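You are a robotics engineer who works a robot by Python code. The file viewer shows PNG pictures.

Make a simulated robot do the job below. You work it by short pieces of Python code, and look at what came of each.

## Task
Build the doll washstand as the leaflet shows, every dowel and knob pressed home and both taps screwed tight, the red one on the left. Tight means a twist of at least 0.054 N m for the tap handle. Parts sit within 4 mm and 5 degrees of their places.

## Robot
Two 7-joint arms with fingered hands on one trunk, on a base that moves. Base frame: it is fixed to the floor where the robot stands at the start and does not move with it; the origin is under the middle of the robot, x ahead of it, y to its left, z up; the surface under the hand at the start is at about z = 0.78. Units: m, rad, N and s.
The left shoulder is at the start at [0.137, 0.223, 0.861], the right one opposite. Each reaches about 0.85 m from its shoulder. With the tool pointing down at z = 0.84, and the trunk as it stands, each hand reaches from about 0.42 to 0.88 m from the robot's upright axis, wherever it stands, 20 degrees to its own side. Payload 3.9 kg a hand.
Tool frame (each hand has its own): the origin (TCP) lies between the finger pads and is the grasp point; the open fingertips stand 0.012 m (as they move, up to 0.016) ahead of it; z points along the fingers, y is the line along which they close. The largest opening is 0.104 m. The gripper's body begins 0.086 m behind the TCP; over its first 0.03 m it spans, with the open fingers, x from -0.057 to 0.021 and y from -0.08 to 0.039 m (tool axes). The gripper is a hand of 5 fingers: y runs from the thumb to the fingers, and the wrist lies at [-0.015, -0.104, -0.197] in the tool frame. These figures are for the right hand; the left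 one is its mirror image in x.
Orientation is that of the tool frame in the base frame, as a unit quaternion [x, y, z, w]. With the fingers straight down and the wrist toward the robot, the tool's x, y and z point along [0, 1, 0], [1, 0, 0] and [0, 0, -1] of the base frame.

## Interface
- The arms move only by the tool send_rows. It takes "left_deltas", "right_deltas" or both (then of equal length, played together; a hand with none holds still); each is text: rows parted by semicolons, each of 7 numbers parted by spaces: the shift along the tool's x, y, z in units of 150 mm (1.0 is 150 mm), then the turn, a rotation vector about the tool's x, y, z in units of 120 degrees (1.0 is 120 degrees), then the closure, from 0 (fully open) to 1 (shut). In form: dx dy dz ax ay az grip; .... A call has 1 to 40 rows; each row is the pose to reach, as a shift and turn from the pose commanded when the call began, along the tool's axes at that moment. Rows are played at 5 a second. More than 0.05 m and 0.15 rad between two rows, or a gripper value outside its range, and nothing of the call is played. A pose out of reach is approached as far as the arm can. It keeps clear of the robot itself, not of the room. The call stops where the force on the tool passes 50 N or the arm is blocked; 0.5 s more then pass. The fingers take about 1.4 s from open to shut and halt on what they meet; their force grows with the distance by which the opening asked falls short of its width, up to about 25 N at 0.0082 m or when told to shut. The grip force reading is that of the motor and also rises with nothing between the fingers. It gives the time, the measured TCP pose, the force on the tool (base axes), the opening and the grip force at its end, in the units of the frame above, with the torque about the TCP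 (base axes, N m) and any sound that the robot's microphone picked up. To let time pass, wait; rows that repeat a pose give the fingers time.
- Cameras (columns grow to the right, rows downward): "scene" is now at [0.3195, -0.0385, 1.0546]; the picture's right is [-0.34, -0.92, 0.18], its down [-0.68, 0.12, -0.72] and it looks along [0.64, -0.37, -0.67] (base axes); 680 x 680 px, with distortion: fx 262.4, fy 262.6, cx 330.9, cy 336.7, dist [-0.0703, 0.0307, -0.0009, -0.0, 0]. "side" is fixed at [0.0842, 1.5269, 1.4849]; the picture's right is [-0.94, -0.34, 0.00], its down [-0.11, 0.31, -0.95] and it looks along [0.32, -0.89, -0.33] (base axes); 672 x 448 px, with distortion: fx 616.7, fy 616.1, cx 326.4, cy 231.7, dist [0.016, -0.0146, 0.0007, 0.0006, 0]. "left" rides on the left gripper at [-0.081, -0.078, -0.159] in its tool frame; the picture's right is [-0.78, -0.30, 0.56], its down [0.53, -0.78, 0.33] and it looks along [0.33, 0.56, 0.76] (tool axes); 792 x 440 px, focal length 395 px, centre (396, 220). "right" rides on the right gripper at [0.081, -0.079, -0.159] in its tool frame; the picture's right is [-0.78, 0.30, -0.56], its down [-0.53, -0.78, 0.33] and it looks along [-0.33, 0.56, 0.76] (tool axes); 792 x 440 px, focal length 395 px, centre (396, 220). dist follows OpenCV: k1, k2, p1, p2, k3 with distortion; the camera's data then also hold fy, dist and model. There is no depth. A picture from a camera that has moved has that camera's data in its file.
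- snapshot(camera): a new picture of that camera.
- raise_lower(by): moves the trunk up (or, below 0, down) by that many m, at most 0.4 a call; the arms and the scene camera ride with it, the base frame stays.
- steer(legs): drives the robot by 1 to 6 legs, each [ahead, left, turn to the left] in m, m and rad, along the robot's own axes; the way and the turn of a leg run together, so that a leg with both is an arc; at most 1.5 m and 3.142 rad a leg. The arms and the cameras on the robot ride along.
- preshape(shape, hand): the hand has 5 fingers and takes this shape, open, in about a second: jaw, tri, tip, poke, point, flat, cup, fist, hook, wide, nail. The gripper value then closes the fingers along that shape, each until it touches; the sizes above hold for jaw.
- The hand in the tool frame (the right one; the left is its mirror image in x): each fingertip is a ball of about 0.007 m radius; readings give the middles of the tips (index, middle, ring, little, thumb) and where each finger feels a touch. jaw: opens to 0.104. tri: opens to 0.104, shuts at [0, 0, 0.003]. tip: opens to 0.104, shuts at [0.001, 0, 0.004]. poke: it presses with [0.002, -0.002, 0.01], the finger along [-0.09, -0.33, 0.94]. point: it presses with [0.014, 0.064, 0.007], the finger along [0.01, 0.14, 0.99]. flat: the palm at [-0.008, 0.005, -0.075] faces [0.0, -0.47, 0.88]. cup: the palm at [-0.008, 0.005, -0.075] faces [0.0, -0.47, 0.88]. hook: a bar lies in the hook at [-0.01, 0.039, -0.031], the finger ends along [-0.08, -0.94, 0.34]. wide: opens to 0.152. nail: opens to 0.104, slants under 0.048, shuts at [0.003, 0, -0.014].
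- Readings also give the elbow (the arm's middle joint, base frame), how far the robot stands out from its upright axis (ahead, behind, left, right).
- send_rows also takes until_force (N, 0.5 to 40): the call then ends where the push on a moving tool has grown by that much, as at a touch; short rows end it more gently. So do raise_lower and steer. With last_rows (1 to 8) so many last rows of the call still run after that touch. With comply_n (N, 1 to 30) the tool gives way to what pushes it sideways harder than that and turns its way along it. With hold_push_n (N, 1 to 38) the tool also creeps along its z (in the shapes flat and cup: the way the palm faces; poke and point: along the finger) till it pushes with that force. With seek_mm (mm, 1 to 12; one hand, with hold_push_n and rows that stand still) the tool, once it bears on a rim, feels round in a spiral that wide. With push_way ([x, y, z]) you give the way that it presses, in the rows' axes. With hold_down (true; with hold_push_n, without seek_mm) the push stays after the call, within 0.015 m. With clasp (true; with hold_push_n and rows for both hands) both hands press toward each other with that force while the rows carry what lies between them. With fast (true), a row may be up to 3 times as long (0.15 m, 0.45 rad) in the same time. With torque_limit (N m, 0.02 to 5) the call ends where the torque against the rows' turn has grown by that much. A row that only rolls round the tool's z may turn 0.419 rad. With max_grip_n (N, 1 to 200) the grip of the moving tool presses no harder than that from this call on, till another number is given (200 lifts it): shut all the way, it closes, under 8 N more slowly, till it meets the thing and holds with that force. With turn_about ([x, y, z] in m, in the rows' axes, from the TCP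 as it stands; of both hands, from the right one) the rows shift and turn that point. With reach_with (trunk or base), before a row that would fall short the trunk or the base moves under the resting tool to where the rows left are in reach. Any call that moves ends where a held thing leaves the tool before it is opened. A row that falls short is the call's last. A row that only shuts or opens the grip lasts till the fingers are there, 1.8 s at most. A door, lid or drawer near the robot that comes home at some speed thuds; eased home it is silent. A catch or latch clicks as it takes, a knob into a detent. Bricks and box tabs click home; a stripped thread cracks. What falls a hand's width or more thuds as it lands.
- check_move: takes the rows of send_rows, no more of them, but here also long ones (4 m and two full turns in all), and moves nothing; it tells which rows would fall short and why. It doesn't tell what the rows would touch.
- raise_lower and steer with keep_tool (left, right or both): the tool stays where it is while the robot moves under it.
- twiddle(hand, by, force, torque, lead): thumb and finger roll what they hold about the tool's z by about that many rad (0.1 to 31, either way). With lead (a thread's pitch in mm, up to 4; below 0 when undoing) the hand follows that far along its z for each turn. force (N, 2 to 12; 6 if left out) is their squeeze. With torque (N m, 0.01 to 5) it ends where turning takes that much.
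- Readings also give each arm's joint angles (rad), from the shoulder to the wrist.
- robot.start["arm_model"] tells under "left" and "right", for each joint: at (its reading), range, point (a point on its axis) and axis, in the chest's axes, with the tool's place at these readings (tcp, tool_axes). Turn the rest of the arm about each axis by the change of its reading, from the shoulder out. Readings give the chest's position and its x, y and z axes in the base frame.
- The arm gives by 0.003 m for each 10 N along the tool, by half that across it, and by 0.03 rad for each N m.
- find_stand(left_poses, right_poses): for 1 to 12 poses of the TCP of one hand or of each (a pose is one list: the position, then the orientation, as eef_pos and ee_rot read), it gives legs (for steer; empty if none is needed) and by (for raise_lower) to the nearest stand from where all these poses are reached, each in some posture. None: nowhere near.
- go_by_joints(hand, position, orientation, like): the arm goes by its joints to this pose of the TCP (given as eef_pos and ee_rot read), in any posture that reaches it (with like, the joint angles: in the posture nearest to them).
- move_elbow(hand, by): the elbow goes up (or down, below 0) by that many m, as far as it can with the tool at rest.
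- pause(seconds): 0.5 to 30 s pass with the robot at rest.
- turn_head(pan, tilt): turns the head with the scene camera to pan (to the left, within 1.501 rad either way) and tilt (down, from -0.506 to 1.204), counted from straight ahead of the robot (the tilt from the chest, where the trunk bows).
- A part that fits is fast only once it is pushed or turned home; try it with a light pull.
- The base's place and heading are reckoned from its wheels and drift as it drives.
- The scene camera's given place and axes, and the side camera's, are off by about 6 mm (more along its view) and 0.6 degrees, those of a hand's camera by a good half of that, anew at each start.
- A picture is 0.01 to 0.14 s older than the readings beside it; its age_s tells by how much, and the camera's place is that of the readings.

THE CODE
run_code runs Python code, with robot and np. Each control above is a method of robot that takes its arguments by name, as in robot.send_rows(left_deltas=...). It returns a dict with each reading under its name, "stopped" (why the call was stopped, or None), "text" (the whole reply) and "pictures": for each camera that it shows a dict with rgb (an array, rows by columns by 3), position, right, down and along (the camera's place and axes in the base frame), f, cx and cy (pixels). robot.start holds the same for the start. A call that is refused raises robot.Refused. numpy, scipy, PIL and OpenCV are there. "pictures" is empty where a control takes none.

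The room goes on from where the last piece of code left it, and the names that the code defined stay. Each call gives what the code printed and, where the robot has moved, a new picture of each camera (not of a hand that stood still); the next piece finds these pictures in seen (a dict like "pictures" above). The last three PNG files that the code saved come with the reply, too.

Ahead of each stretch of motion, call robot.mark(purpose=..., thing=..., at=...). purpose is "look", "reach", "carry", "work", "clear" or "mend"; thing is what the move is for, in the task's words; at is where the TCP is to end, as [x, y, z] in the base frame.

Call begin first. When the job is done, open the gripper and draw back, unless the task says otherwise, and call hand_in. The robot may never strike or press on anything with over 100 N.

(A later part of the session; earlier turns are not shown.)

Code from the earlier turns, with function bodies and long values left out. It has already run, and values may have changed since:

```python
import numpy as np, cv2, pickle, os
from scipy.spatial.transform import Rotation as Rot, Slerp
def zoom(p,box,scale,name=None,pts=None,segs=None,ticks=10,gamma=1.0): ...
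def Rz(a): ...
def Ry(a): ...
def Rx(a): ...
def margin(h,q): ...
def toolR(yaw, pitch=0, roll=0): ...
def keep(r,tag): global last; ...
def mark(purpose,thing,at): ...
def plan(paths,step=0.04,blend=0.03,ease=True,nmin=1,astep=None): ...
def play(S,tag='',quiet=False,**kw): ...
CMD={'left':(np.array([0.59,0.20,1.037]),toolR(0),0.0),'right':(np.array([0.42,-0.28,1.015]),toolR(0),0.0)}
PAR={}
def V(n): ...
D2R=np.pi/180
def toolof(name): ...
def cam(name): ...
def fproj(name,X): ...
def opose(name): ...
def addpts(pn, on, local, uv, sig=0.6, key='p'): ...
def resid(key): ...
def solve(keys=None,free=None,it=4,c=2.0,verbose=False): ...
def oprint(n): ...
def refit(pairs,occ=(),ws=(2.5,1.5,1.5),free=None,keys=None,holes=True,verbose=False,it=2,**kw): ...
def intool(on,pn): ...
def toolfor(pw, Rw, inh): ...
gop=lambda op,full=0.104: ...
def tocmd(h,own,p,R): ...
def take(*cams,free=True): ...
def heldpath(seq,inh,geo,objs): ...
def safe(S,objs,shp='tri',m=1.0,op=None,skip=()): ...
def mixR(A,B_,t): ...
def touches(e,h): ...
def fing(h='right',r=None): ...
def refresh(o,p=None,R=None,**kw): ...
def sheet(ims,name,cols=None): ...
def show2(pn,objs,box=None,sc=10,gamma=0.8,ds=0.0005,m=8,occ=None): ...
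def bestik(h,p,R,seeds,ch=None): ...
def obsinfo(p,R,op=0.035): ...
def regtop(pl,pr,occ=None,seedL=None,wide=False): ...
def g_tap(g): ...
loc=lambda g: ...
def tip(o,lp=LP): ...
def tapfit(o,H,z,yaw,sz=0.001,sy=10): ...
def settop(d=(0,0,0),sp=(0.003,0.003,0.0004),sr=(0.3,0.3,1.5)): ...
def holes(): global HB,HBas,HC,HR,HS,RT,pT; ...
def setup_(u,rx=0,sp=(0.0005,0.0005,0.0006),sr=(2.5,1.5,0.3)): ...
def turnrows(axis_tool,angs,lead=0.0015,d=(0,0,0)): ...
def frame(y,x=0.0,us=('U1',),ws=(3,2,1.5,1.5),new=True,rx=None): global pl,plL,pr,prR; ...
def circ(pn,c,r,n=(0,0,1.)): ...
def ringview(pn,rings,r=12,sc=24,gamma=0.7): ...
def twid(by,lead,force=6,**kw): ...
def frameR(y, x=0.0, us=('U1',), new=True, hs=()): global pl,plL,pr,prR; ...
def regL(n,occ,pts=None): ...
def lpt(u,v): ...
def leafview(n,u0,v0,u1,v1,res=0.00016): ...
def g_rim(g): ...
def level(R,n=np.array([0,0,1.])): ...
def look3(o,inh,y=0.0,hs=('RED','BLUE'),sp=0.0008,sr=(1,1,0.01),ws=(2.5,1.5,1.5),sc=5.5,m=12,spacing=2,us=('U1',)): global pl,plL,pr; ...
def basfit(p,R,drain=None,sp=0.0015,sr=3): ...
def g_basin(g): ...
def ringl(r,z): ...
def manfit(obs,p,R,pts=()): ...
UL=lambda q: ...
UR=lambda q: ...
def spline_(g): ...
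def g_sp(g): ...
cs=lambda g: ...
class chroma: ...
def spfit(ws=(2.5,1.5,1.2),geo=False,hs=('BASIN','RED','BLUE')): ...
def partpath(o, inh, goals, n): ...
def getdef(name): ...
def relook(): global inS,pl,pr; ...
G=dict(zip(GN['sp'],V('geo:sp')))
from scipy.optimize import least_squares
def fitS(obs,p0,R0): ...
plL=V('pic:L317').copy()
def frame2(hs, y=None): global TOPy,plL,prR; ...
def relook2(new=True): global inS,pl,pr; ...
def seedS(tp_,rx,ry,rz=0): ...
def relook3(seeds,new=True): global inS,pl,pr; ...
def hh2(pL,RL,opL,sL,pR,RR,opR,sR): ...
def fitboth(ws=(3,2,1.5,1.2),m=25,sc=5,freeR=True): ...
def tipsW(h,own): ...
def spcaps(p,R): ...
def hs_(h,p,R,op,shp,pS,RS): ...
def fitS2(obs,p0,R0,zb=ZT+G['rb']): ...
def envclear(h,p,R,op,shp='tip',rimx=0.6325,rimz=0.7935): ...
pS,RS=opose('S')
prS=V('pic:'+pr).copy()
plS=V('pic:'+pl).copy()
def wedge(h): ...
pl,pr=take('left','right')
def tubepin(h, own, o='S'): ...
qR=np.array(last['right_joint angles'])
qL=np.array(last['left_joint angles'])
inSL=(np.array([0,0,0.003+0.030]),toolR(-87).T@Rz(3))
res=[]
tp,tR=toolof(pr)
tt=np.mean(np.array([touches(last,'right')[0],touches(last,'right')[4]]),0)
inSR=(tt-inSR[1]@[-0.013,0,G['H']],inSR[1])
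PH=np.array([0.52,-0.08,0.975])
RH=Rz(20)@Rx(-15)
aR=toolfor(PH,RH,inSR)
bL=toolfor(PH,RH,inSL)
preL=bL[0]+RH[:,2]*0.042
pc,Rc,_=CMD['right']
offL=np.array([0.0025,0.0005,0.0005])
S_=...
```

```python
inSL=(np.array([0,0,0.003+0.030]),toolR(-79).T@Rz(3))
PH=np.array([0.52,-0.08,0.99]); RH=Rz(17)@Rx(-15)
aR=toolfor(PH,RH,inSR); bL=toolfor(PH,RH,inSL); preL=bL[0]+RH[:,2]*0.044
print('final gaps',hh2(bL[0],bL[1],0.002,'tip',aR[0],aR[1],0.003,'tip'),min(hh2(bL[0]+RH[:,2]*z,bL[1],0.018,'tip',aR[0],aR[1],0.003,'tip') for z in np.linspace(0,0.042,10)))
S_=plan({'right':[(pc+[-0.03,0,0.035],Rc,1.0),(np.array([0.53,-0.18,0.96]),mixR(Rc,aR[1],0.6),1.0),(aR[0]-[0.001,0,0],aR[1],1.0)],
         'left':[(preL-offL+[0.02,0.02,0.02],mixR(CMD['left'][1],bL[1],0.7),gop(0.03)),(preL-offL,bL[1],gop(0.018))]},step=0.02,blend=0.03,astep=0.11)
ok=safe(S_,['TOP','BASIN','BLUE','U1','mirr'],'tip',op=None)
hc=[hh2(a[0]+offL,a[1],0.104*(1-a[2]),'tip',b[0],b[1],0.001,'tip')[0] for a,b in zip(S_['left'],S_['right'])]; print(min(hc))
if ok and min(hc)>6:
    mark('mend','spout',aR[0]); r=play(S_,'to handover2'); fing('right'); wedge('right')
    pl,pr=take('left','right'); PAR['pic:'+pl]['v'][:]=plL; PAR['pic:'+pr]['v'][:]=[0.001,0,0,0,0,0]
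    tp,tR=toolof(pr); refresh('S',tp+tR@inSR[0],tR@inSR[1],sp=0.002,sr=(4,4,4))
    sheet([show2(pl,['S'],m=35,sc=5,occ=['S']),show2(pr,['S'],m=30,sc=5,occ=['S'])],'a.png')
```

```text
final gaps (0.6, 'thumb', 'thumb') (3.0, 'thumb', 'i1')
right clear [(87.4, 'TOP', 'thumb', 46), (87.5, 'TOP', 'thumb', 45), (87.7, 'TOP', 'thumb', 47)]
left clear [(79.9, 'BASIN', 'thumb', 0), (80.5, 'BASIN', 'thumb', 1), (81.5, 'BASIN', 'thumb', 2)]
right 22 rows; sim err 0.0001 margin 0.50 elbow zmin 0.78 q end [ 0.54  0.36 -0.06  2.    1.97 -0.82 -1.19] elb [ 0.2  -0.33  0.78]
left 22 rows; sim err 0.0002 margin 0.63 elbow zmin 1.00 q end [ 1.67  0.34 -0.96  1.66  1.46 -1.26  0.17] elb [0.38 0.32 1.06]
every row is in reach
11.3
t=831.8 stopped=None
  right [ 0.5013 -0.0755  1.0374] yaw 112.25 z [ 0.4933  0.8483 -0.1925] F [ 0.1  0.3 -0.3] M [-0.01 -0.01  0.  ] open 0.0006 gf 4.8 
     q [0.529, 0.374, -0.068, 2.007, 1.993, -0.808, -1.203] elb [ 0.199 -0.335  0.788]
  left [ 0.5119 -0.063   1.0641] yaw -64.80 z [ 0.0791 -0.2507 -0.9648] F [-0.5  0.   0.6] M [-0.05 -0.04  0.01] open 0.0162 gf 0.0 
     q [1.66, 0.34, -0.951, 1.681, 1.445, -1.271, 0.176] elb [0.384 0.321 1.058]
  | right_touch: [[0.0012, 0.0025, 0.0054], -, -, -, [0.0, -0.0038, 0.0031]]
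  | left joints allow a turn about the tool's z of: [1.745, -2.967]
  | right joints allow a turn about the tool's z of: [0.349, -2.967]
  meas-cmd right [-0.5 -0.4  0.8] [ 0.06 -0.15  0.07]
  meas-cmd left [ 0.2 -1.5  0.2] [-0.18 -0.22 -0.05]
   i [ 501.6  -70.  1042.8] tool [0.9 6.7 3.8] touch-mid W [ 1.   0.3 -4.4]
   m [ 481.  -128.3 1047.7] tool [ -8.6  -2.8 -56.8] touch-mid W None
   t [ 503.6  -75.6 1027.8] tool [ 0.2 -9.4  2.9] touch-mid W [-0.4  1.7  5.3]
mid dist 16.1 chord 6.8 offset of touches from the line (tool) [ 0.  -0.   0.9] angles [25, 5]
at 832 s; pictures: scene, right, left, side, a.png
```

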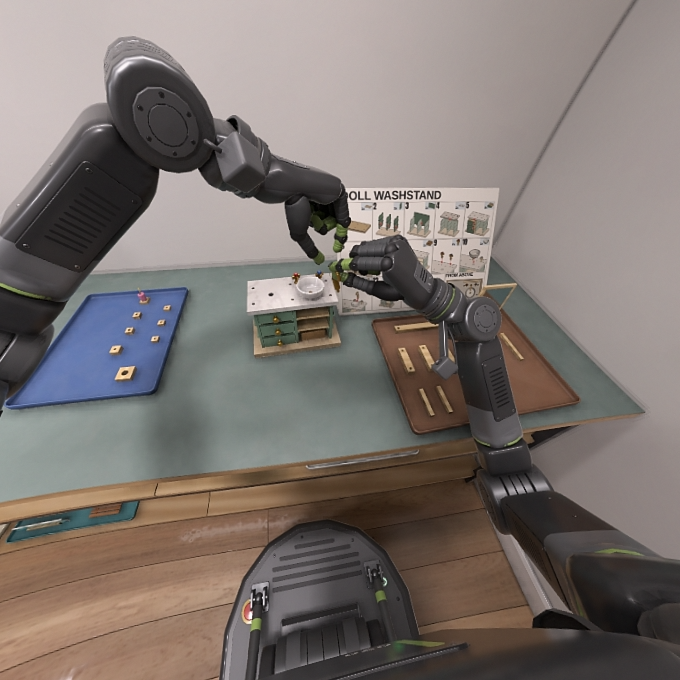

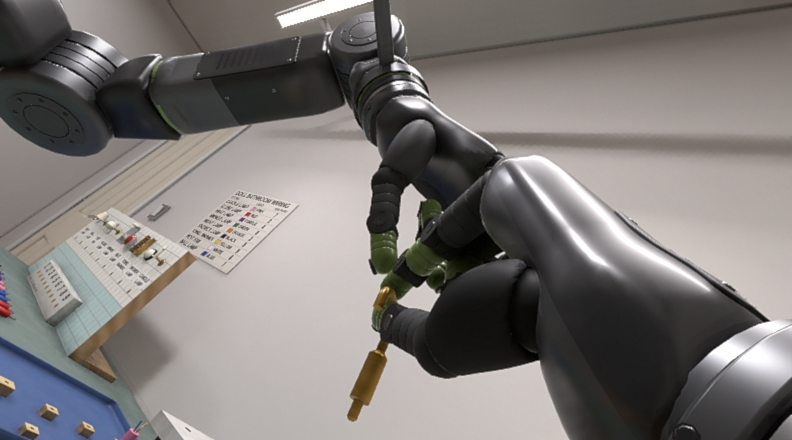

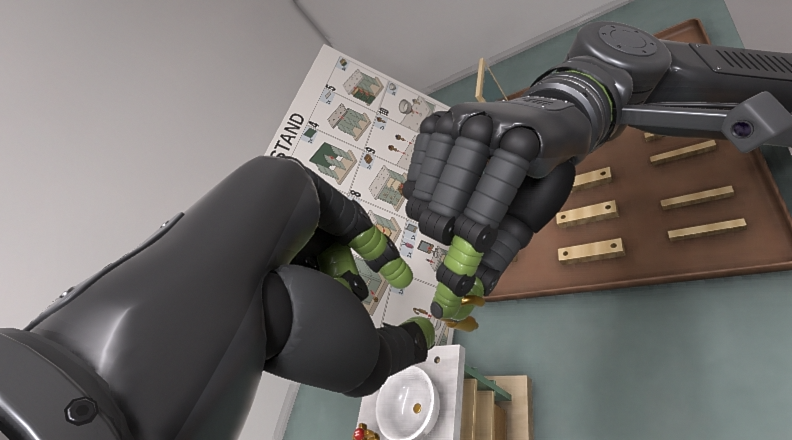

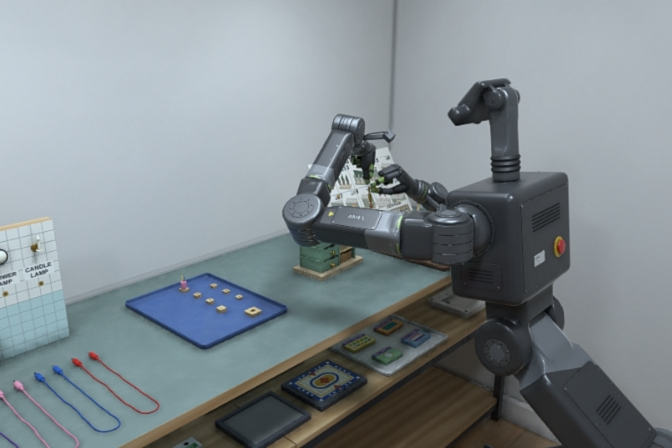

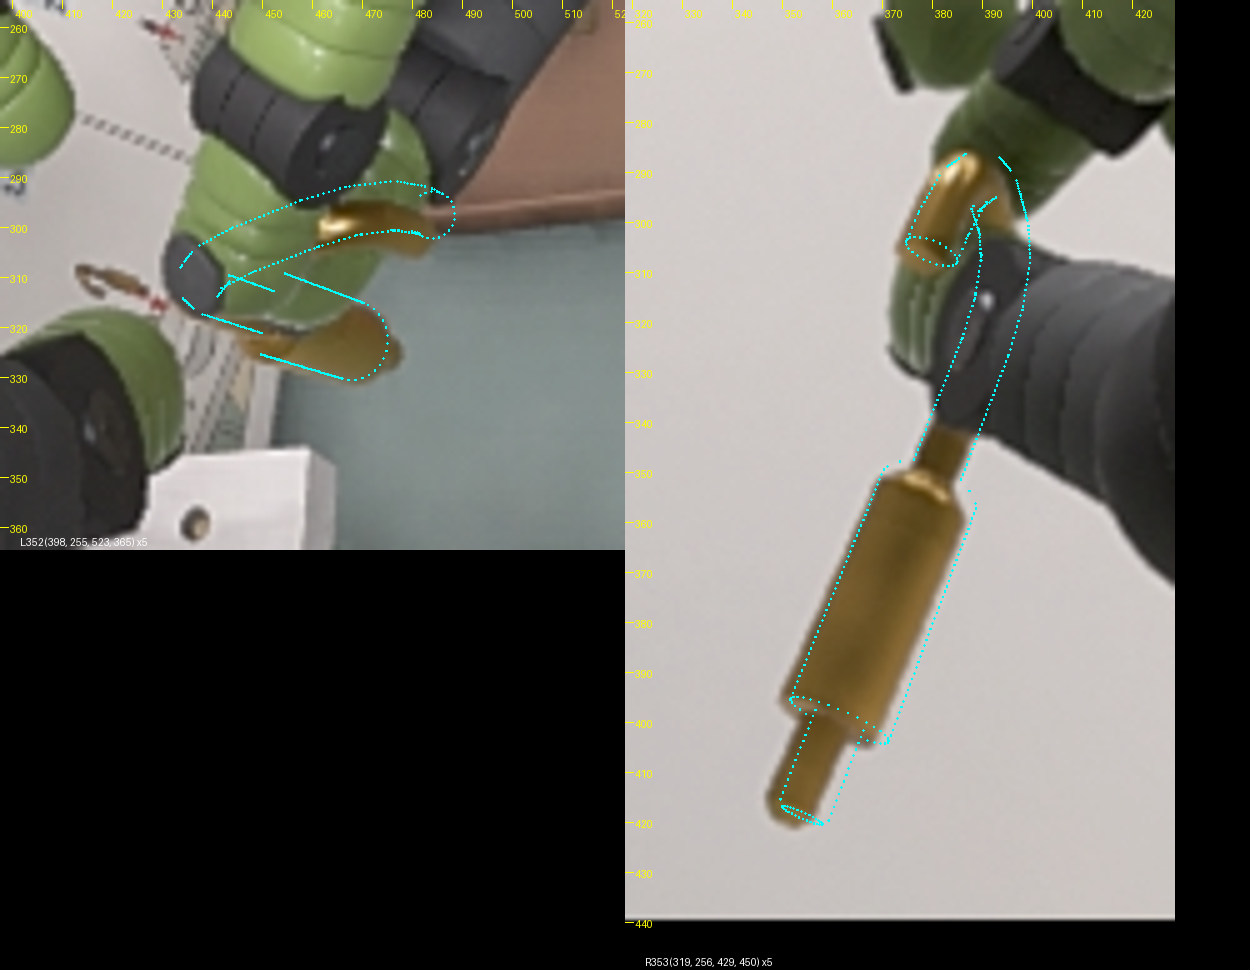

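```python
def setfree(n,sp=0.002,sr=0.12):
    PAR['pic:'+n]['m'][:]=V('pic:'+n); PAR['pic:'+n]['s'][:3]=sp; PAR['pic:'+n]['s'][3:]=sr*D2R
refresh('S',sp=0.001,sr=(3,3,3))
with chroma([pr],mode='brass'):
    refit([(pr,'S')],occ=[],ws=(3,2,1.5,1.2),free=['obj:S'],spacing=1.5,thr=12,verbose=True)
print(tubepin('right',pr))
pS,RS=opose('S')
addpts(pl,'S',np.array([(-G['L'],0,G['zn']),(0,0,-0.0075),(-0.0219,0,0.0456)]),[(479.5,302),(474,324.5),(469,299.5)],sig=1.0)
setfree(pl); solve([(pl,'S','p')],['pic:'+pl]); print(V('pic:'+pl)[:3]*1000,resid((pl,'S','p')))
with chroma([pl,pr],mode='brass'):
    refit([(n,'S') for n in (pl,pr)],occ=[],ws=(2,1.5,1.2),free=['obj:S','pic:'+pl],spacing=1.5,thr=12,verbose=True)
print(V('pic:'+pl)[:3]*1000,tubepin('right',pr)); oprint('S')
TR_,TL_=tipsW('right',pr),tipsW('left',pl)
sheet([show2(pl,['S'],m=35,sc=5,occ=['S']),show2(pr,['S'],m=30,sc=5,occ=['S'])],'a.png')
sheet([zoom(cam(pl),(380,255,490,355),7,pts=fproj(pl,np.r_[TR_[[0,4]],TL_[[0,4]]])),zoom(cam(pr),(350,220,460,345),6,pts=fproj(pr,np.r_[TL_[[0,4]],TR_[[0,4]]]))],'b.png')
```

```text
('R353', 'S', 'e') 124 med 0.13 px, >1px: 2
[[-12.6   2.   50.4]
 [-13.1  -1.   44.3]]
[2.5485 0.4196 1.3306] [ 5.0749 -0.8811 -0.1543  2.7602 -0.632  -0.1441]
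('R353', 'S', 'e') 119 med 0.14 px, >1px: 4
('L352', 'S', 'p') 6 med 1.08 px, >1px: 3
('L352', 'S', 'e') 35 med 0.33 px, >1px: 2
[3.0659 1.3746 1.0397] [[-14.7   1.2  49.9]
 [-15.   -1.7  43.7]]
S [519.8 -79.  989.6] rpy [-13.99   1.77  13.68] sd [0.4  0.3  0.09] [0.23 0.27 0.39]
at 832 s; pictures: a.png, b.png
```

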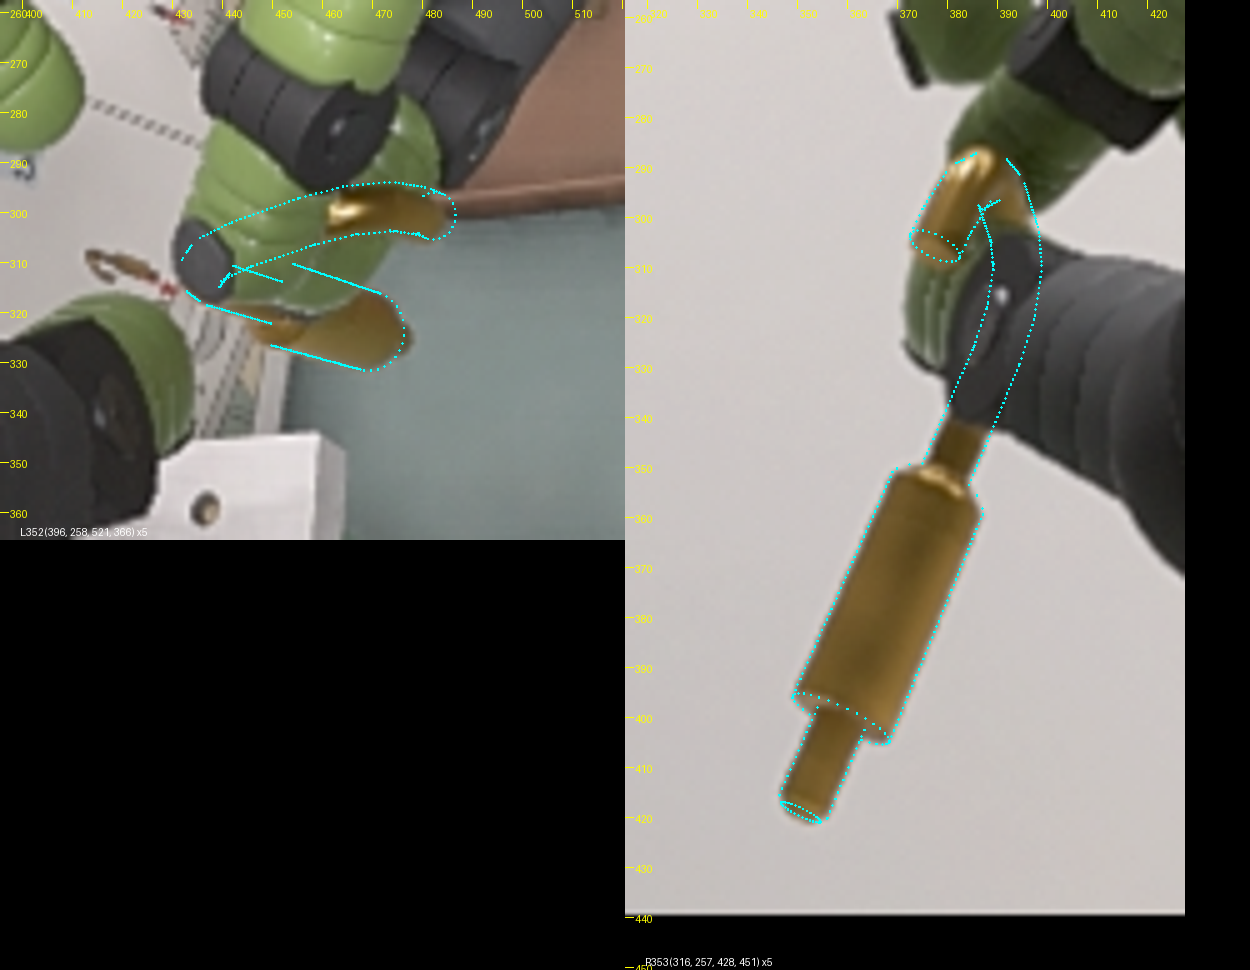

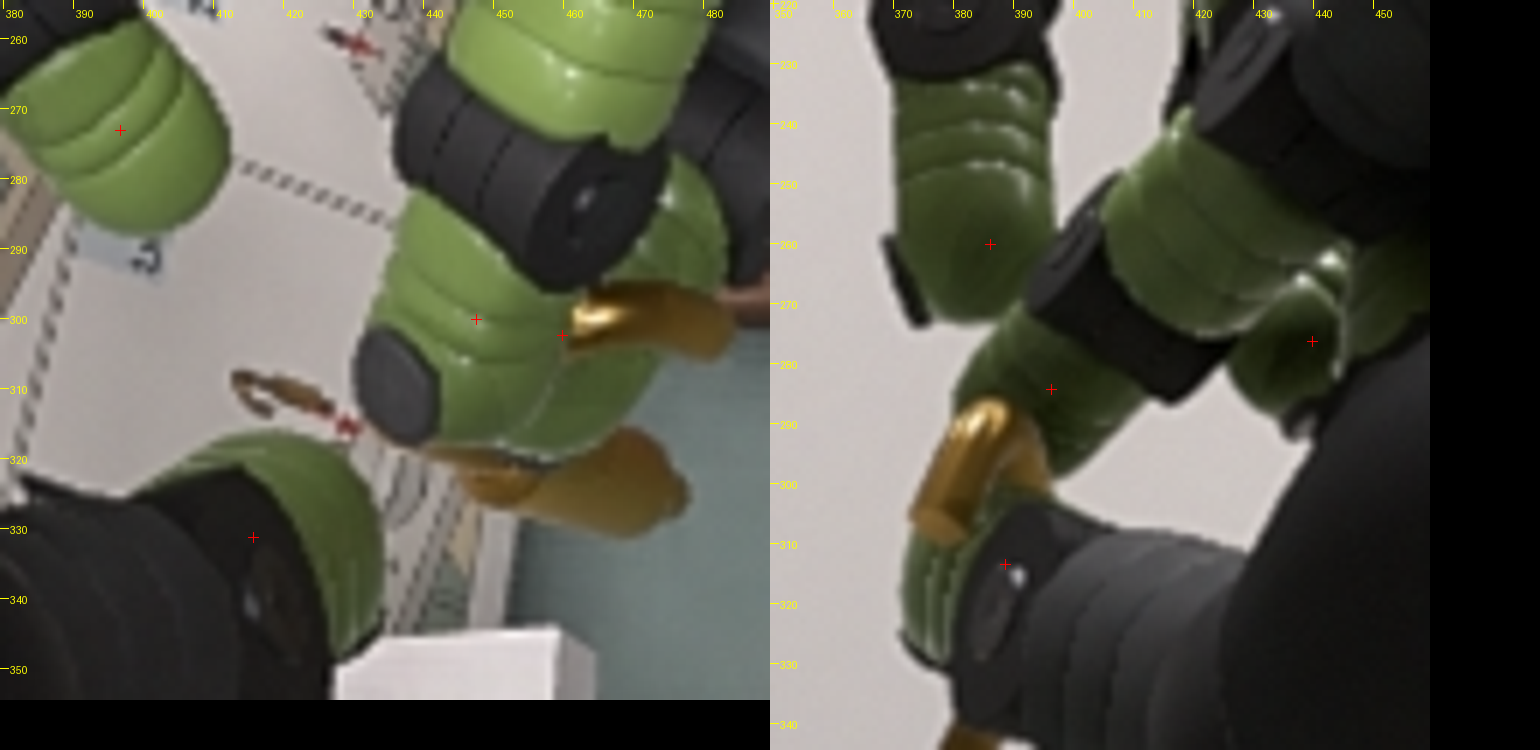

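```python
zoom(cam(pl),(425,285,495,340),18,'a.png',gamma=0.7,ticks=5)
pS,RS=opose('S')
for X in [(0,0,-0.0088),(0,0,0),(0,0,G['hb']),(0,0,0.0377),(-G['L'],0,G['zn']),(-0.0219,0,0.0456)]: print(X,np.round(fproj(pl,pS+RS@np.array(X)),1))
```

```text
(0, 0, -0.0088) [475.6 325.6]
(0, 0, 0) [469.3 323.7]
(0, 0, np.float64(0.023365370163881374)) [450.8 318. ]
(0, 0, 0.0377) [438.1 314.1]
(np.float64(-0.026425110307638815), 0, np.float64(0.034895812393297546)) [482.3 300.7]
(-0.0219, 0, 0.0456) [465.5 299.5]
at 832 s; pictures: a.png
```

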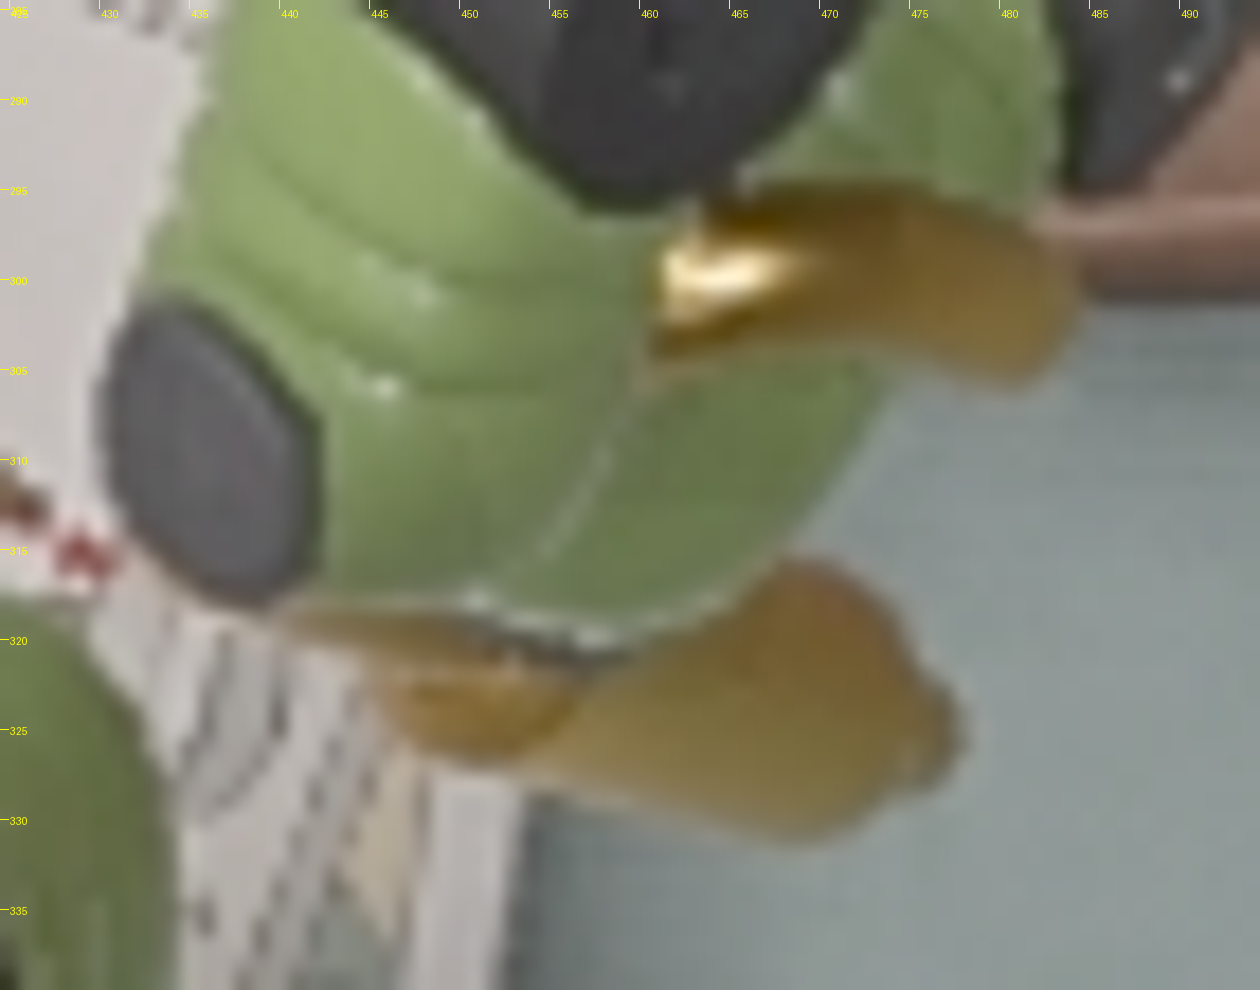

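```python
def balls(h,own):
    tp,tR=toolof(own); f=np.array(last[h+'_fingertips'])
    return tp+(f[[0,4]]+np.array([[0,-0.57,0.82],[0,0.82,0.57]])*0.0012)@tR.T
def xcal(spts,LinR,RinL,sp=0.003):
    v0=V('pic:'+pl).copy(); pS,RS=opose('S')
    def f(d):
        PAR['pic:'+pl]['v'][:3]=v0[:3]+d; out=[d/sp]
        for X,u in spts: out.append((fproj(pl,pS+RS@np.array(X))-u)/0.6)
        for i,u in LinR: out.append((fproj(pr,balls('left',pl)[i])-u)/1.0)
        for i,u in RinL: out.append((fproj(pl,balls('right',pr)[i])-u)/1.5)
        return np.concatenate(out)
    s=least_squares(f,np.zeros(3),x_scale=1e-3,diff_step=None); f(s.x); print('d',np.round(s.x*1e3,2),np.round(s.fun,1))
xcal([((0,0,-0.0085),(474.7,325.7)),((0,0,0),(468.8,323.6)),((0,0,G['hb']),(451,318.3)),((-G['L'],0,G['zn']),(481,301))],[(1,(383.5,260.5)),(0,(437.5,278))],[(0,(446,305))])
pS,RS=opose('S'); tp,tR=toolof(pl)
fL=np.array(last['left_fingertips']); print(fL[[0,4]]*1000)
inSL=(np.array([-0.0006,-0.0005,0.0033+0.0302]),toolR(-79).T@Rz(3))
gL,RL_=toolfor(pS,RS,inSL); tpR,tRR=toolof(pr)
print(np.round((gL-tp)*1000,1),np.round(np.degrees(Rot.from_matrix(RL_@tR.T).as_rotvec()),1),[hh2(gL+RS[:,2]*z,RL_,0.016,'tip',tpR,tRR,0.003,'tip') for z in (0.03,0.024,0.018,0.012,0.006,0)],hh2(gL,RL_,0.002,'tip',tpR,tRR,0.003,'tip'))
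print('right tips in spout frame',np.round((tipsW('right',pr)[[0,4]]-pS)@RS*1000,1))
```

```text
d [-0.46 -0.01 -0.1 ] [-0.2 -0.  -0.  -0.1 -0.3 -0.4  0.1 -1.6 -0.4  0.7 -0.5  3.5  0.8  0.3 -0.9  0.3 -1.9]
[[ -1.1  15.8   3.5]
 [ -0.4 -15.9   3.5]]
[  5.2 -10.5 -42.2] [ 0.6  2.1 -3.4] [(5.7, 'thumb', 'i1'), (5.2, 'thumb', 'i1'), (6.4, 'thumb', 'i1'), (5.2, 'i1', 'thumb'), (5.2, 'i1', 'thumb'), (6.2, 'i1', 'thumb')] (2.7, 'thumb', 'thumb')
right tips in spout frame [[-15.9   0.1  54.1]
 [-14.8  -2.1  38.1]]
at 832 s; pictures: none, as the robot has not moved
```

```python
pc,Rc=tocmd('left',pl,gL,RL_)
S_={'left':[(pc+RS[:,2]*z,Rc,gop(0.018)) for z in (0.039,0.031,0.022,0.014,0.008,0.003,0.0)]}
mark('mend','spout',pc)
r=play(S_,'L to riser',until_force=2.5,max_grip_n=6); fing('right')
plS=V('pic:'+pl).copy(); prS=V('pic:'+pr).copy(); inSR=intool('S',pr)
pl,pr=take('left','right'); PAR['pic:'+pl]['v'][:]=plS; PAR['pic:'+pr]['v'][:]=prS
tp,tR=toolof(pr); refresh('S',tp+tR@inSR[0],tR@inSR[1],sp=0.0003,sr=(1,1,1))
TR_,TL_=balls('right',pr),balls('left',pl); pS,RS=opose('S')
print('left tips in spout frame',np.round((tipsW('left',pl)[[0,4]]-pS)@RS*1000,1))
sheet([show2(pl,['S'],m=35,sc=6,occ=['S']),show2(pr,['S'],m=30,sc=4.5,occ=['S'])],'a.png')
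sheet([zoom(cam(pl),(370,250,480,360),7,pts=fproj(pl,np.r_[TR_,TL_])),zoom(cam(pr),(330,280,450,400),6,pts=fproj(pr,np.r_[TL_,TR_]))],'b.png')
```

```text
t=834.1 stopped=None
  left [ 0.516  -0.0725  1.0198] yaw -67.53 z [ 0.0312 -0.2396 -0.9704] F [-0.9  0.3 -0.6] M [-0.01 -0.01 -0.01] open 0.0174 gf 0.0 
     q [1.595, 0.323, -0.997, 1.641, 1.463, -1.225, 0.091] elb [0.383 0.316 1.037]
  | right_touch: [[0.0011, 0.0011, 0.0037], -, -, -, [0.0007, -0.0039, 0.0044]]
  | left joints allow a turn about the tool's z of: [1.745, -2.967]
  meas-cmd left [-0.9 -0.6 -1.9] [-0.01 -0.26  0.19]
   i [ 501.6  -69.4 1042.4] tool [1.4 7.6 4.2] touch-mid W [ 0.8 -2.4 -6. ]
   m [ 481.4 -128.6 1046.7] tool [ -8.6  -2.8 -56.8] touch-mid W None
   t [ 503.9  -74.8 1026.8] tool [ 0.7 -9.   3.8] touch-mid W [-0.3  2.   4.7]
left tips in spout frame [[  1.4 -15.9  29.6]
 [ -1.7  16.9  29.9]]
at 834 s; pictures: scene, left, side, a.png, b.png
```

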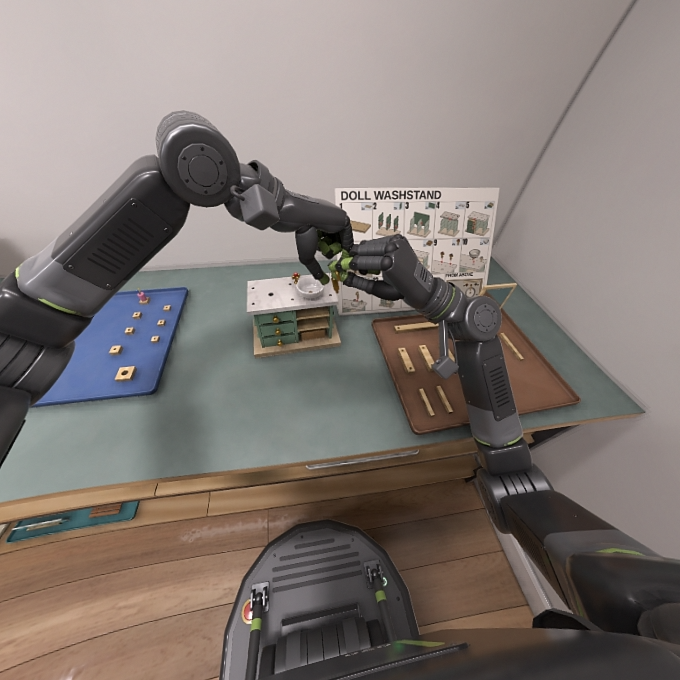

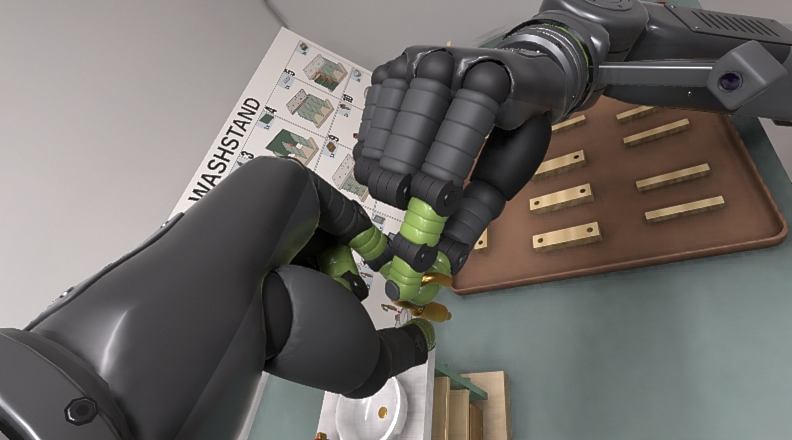

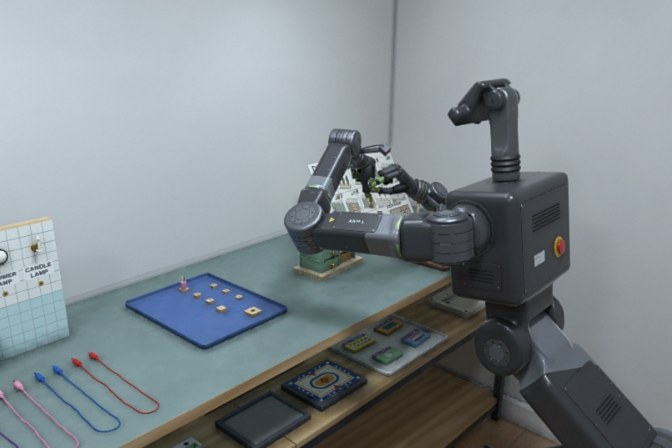

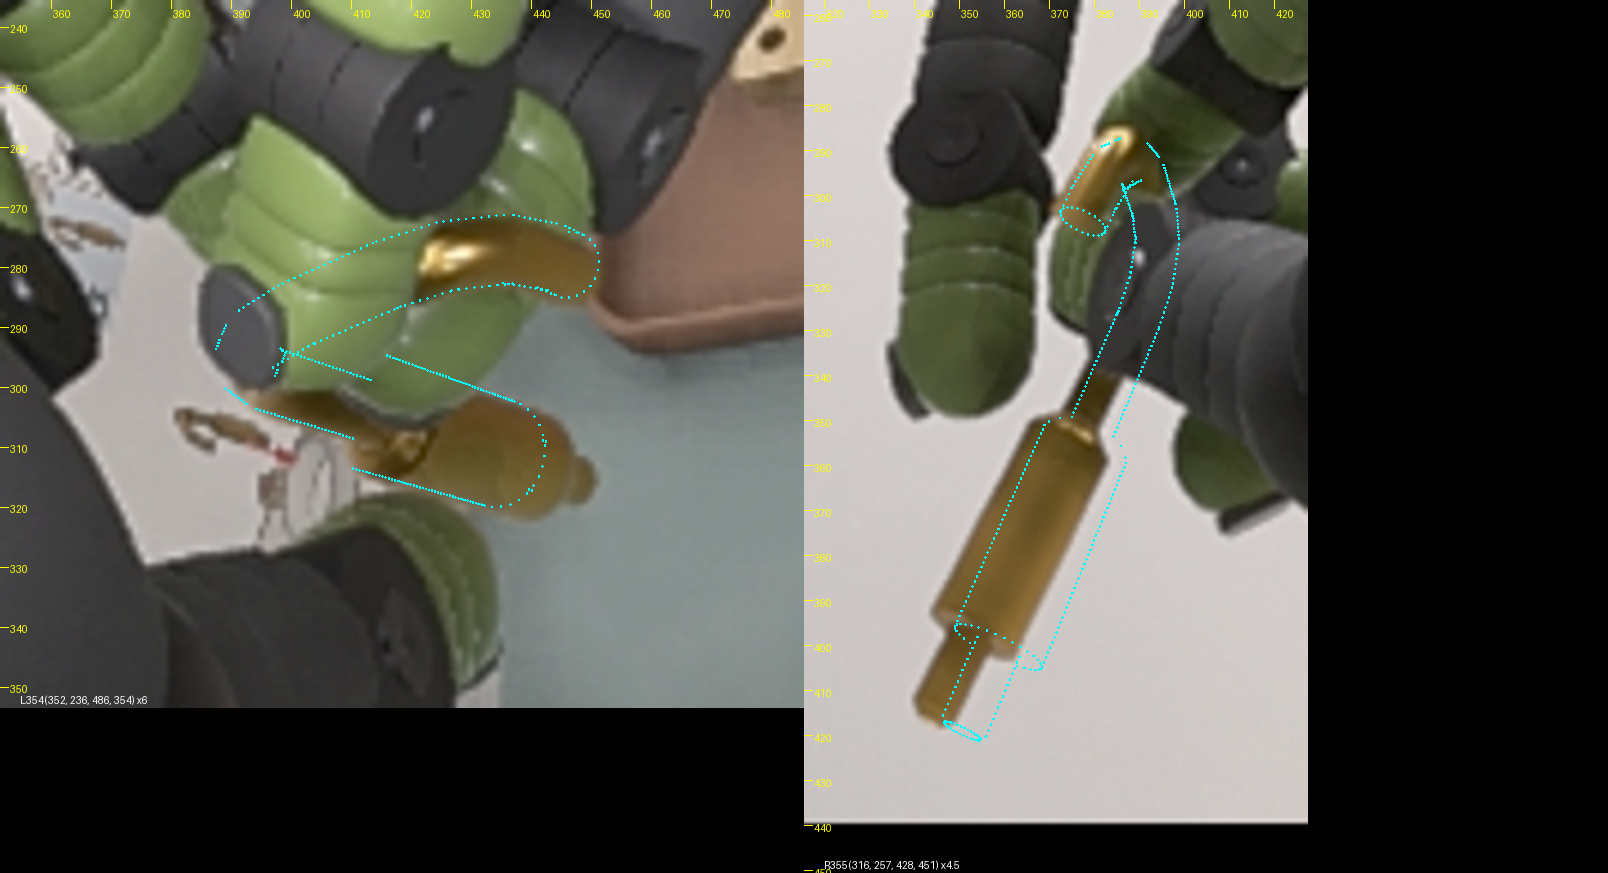

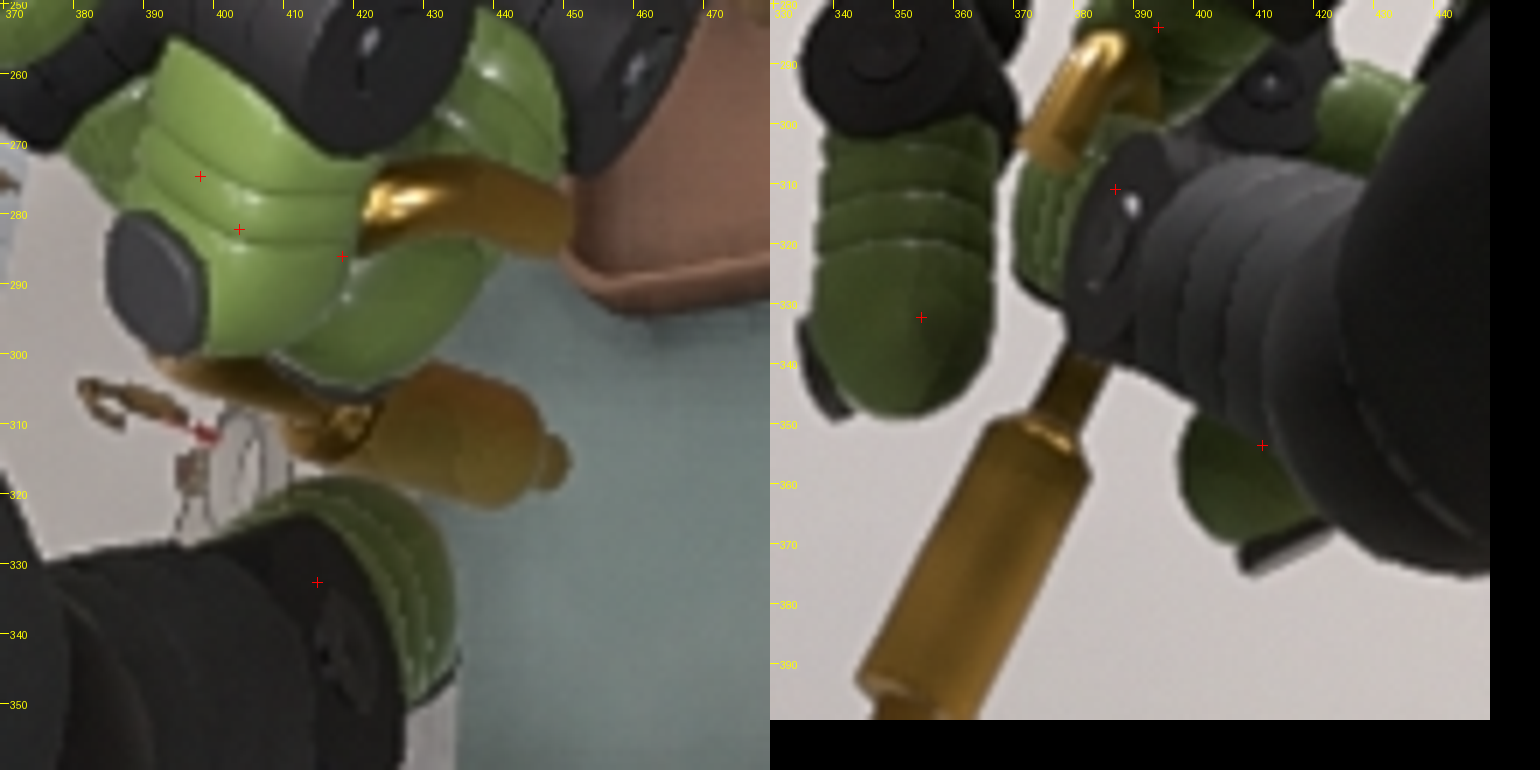

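```python
obs=[(pl,(0,0,-0.0085),(447,315.5),1),(pl,(0,0,0),(438,313),1),(pl,(0,0,G['hb']),(416.5,306.5),0.6),(pl,(-G['L'],0,G['zn']),(447,279.5),1),
     (pr,(0,0,-0.0085),(344,415),1),(pr,(0,0,0),(353,397.5),1),(pr,(0,0,G['hb']),(375.5,352.5),1),(pr,(-G['L'],0,G['zn']),(376,305),1)]
p_,R_=fitS(obs,pS,RS); refresh('S',p_,R_,sp=0.001,sr=(2,2,2)); setfree(pl,0.0008)
with chroma([pl,pr],mode='brass'):
    refit([(n,'S') for n in (pl,pr)],occ=[],ws=(2,1.5,1.2),free=['obj:S','pic:'+pl],spacing=1.5,thr=12,verbose=True)
print(V('pic:'+pl)[:3]*1000,tubepin('right',pr)); oprint('S'); pS,RS=opose('S')
print('left tips in spout frame',np.round((tipsW('left',pl)[[0,4]]-pS)@RS*1000,1))
print('right tips in spout frame',np.round((tipsW('right',pr)[[0,4]]-pS)@RS*1000,1))
tp,tR=toolof(pl); print('riser in left tool',np.round(tR.T@(pS+RS@[0,0,0.030]-tp)*1000,1),'axis',np.round(tR.T@RS[:,2],3), np.round(np.array(last['left_fingertips'])[[0,4]]*1000,1))
sheet([show2(pl,['S'],m=35,sc=6,occ=['S']),show2(pr,['S'],m=30,sc=4.5,occ=['S'])],'a.png')
```

```text
[-0.3  0.6  0.8  0.6 -1.1 -0.4  0.3  0.2  0.2  1.3  0.1  0.4 -0.1 -0.4  0.8 -1.4]
('L354', 'S', 'e') 54 med 0.19 px, >1px: 1
('R355', 'S', 'e') 117 med 0.12 px, >1px: 1
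[2.413  1.2962 1.0098] [[-15.6  -0.5  48.1]
 [-14.2  -0.8  43.3]]
S [516.6 -77.8 988.6] rpy [-11.87   4.85  12.38] sd [0.33 0.25 0.09] [0.18 0.19 0.29]
left tips in spout frame [[  2.5 -16.8  30.9]
 [ -0.9  16.   29.8]]
right tips in spout frame [[-16.4   0.7  54.5]
 [-13.9  -1.8  38.3]]
riser in left tool [-1.  -1.2  3.7] axis [ 0.054  0.045 -0.998] [[ -1.1  15.8   3.5]
 [  0.5 -17.1   3.2]]
at 834 s; pictures: a.png
```

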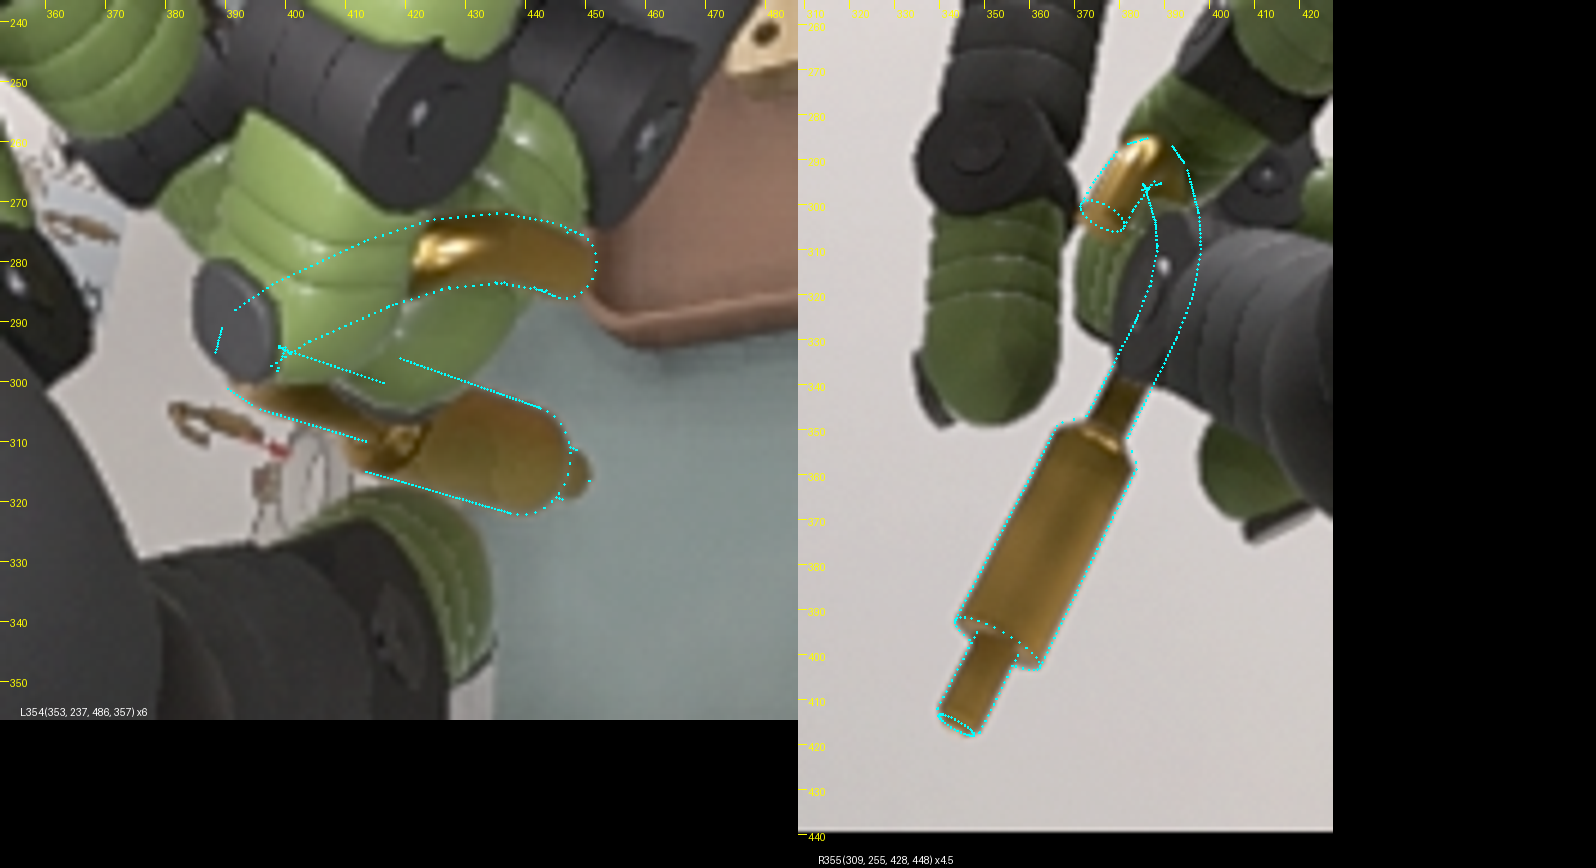

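```python
pc,Rc,_=CMD['left']
r=play({'left':[(pc,Rc,1.0)]},'L close riser',max_grip_n=6); fing('left'); wedge('left'); fing('right'); wedge('right')
def stereoS(sp=0.001,sr=(2,2,2),m=35,frl=0.0008):
    global pl,pr,plS,prS,pS,RS
    plS=V('pic:'+pl).copy(); prS=V('pic:'+pr).copy()
    pl,pr=take('left','right'); PAR['pic:'+pl]['v'][:]=plS; PAR['pic:'+pr]['v'][:]=prS
    refresh('S',sp=sp,sr=sr); setfree(pl,frl)
    with chroma([pl,pr],mode='brass'):
        refit([(n,'S') for n in (pl,pr)],occ=[],ws=(3,2,1.5,1.2),free=['obj:S','pic:'+pl],spacing=1.5,thr=12,verbose=True)
    oprint('S'); pS,RS=opose('S')
    print('left tips in spout frame',np.round((tipsW('left',pl)[[0,4]]-pS)@RS*1000,1).tolist())
    print('right tips in spout frame',np.round((tipsW('right',pr)[[0,4]]-pS)@RS*1000,1).tolist())
    sheet([show2(pl,['S'],m=m,sc=6,occ=['S']),show2(pr,['S'],m=30,sc=4.5,occ=['S'])],'a.png')
stereoS()
```

```text
t=835.6 stopped=None
  left [ 0.516  -0.0724  1.0199] yaw -67.53 z [ 0.0312 -0.2396 -0.9704] F [0.1 0.6 0.1] M [-0.02 -0.01 -0.02] open 0.0006 gf 6.1 
     q [1.595, 0.323, -0.997, 1.641, 1.463, -1.225, 0.091] elb [0.383 0.316 1.037]
  | left_mean force: [-0.08, 0.51, 0.32]
  | left_touch: [[-0.0014, 0.0034, 0.0041], -, -, -, [-0.002, -0.0022, 0.002]]
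  | right_mean force: [-0.08, -0.48, -0.18]
  | right_touch: [[0.001, 0.0025, 0.0044], -, -, -, [0.002, -0.0038, 0.0035]]
  | left joints allow a turn about the tool's z of: [1.745, -2.967]
  meas-cmd left [-0.9 -0.5 -1.8] [-0.01 -0.26  0.19]
   i [ 517.1  -81.7 1018.3] tool [-2.3  8.4  3.8] touch-mid W [-1.   4.8 -1.5]
   m [ 521.   -53.8 1069.1] tool [  8.5  -3.4 -52.1] touch-mid W None
   t [ 513.1  -67.3 1015.1] tool [-0.5 -6.8  3.3] touch-mid W [ 0.3 -4.4  2.4]
mid dist 15.3 chord 6.0 offset of touches from the line (tool) [-0.3 -0.  -0.5] angles [6, 20]
   i [ 501.5  -69.7 1042.6] tool [1.4 7.6 4.2] touch-mid W [ 1.  -1.5 -4.8]
   m [ 481.2 -128.9 1046.9] tool [ -8.6  -2.8 -56.8] touch-mid W None
   t [ 503.8  -75.1 1027. ] tool [ 0.7 -9.   3.8] touch-mid W [-1.9  1.8  4.7]
mid dist 16.6 chord 6.4 offset of touches from the line (tool) [ 0.4 -0.  -0.1] angles [4, 12]
('L356', 'S', 'e') 35 med 0.22 px, >1px: 2
('R357', 'S', 'e') 32 med 0.31 px, >1px: 2
S [516.9 -77.4 988.5] rpy [-10.4    2.53  10.7 ] sd [0.37 0.3  0.15] [0.5  0.29 0.79]
left tips in spout frame [[0.0, -9.3, 30.3], [-1.1, 6.0, 29.8]]
right tips in spout frame [[-15.0, 1.1, 55.2], [-13.0, -1.7, 38.9]]
at 836 s; pictures: scene, left, side, a.png
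```

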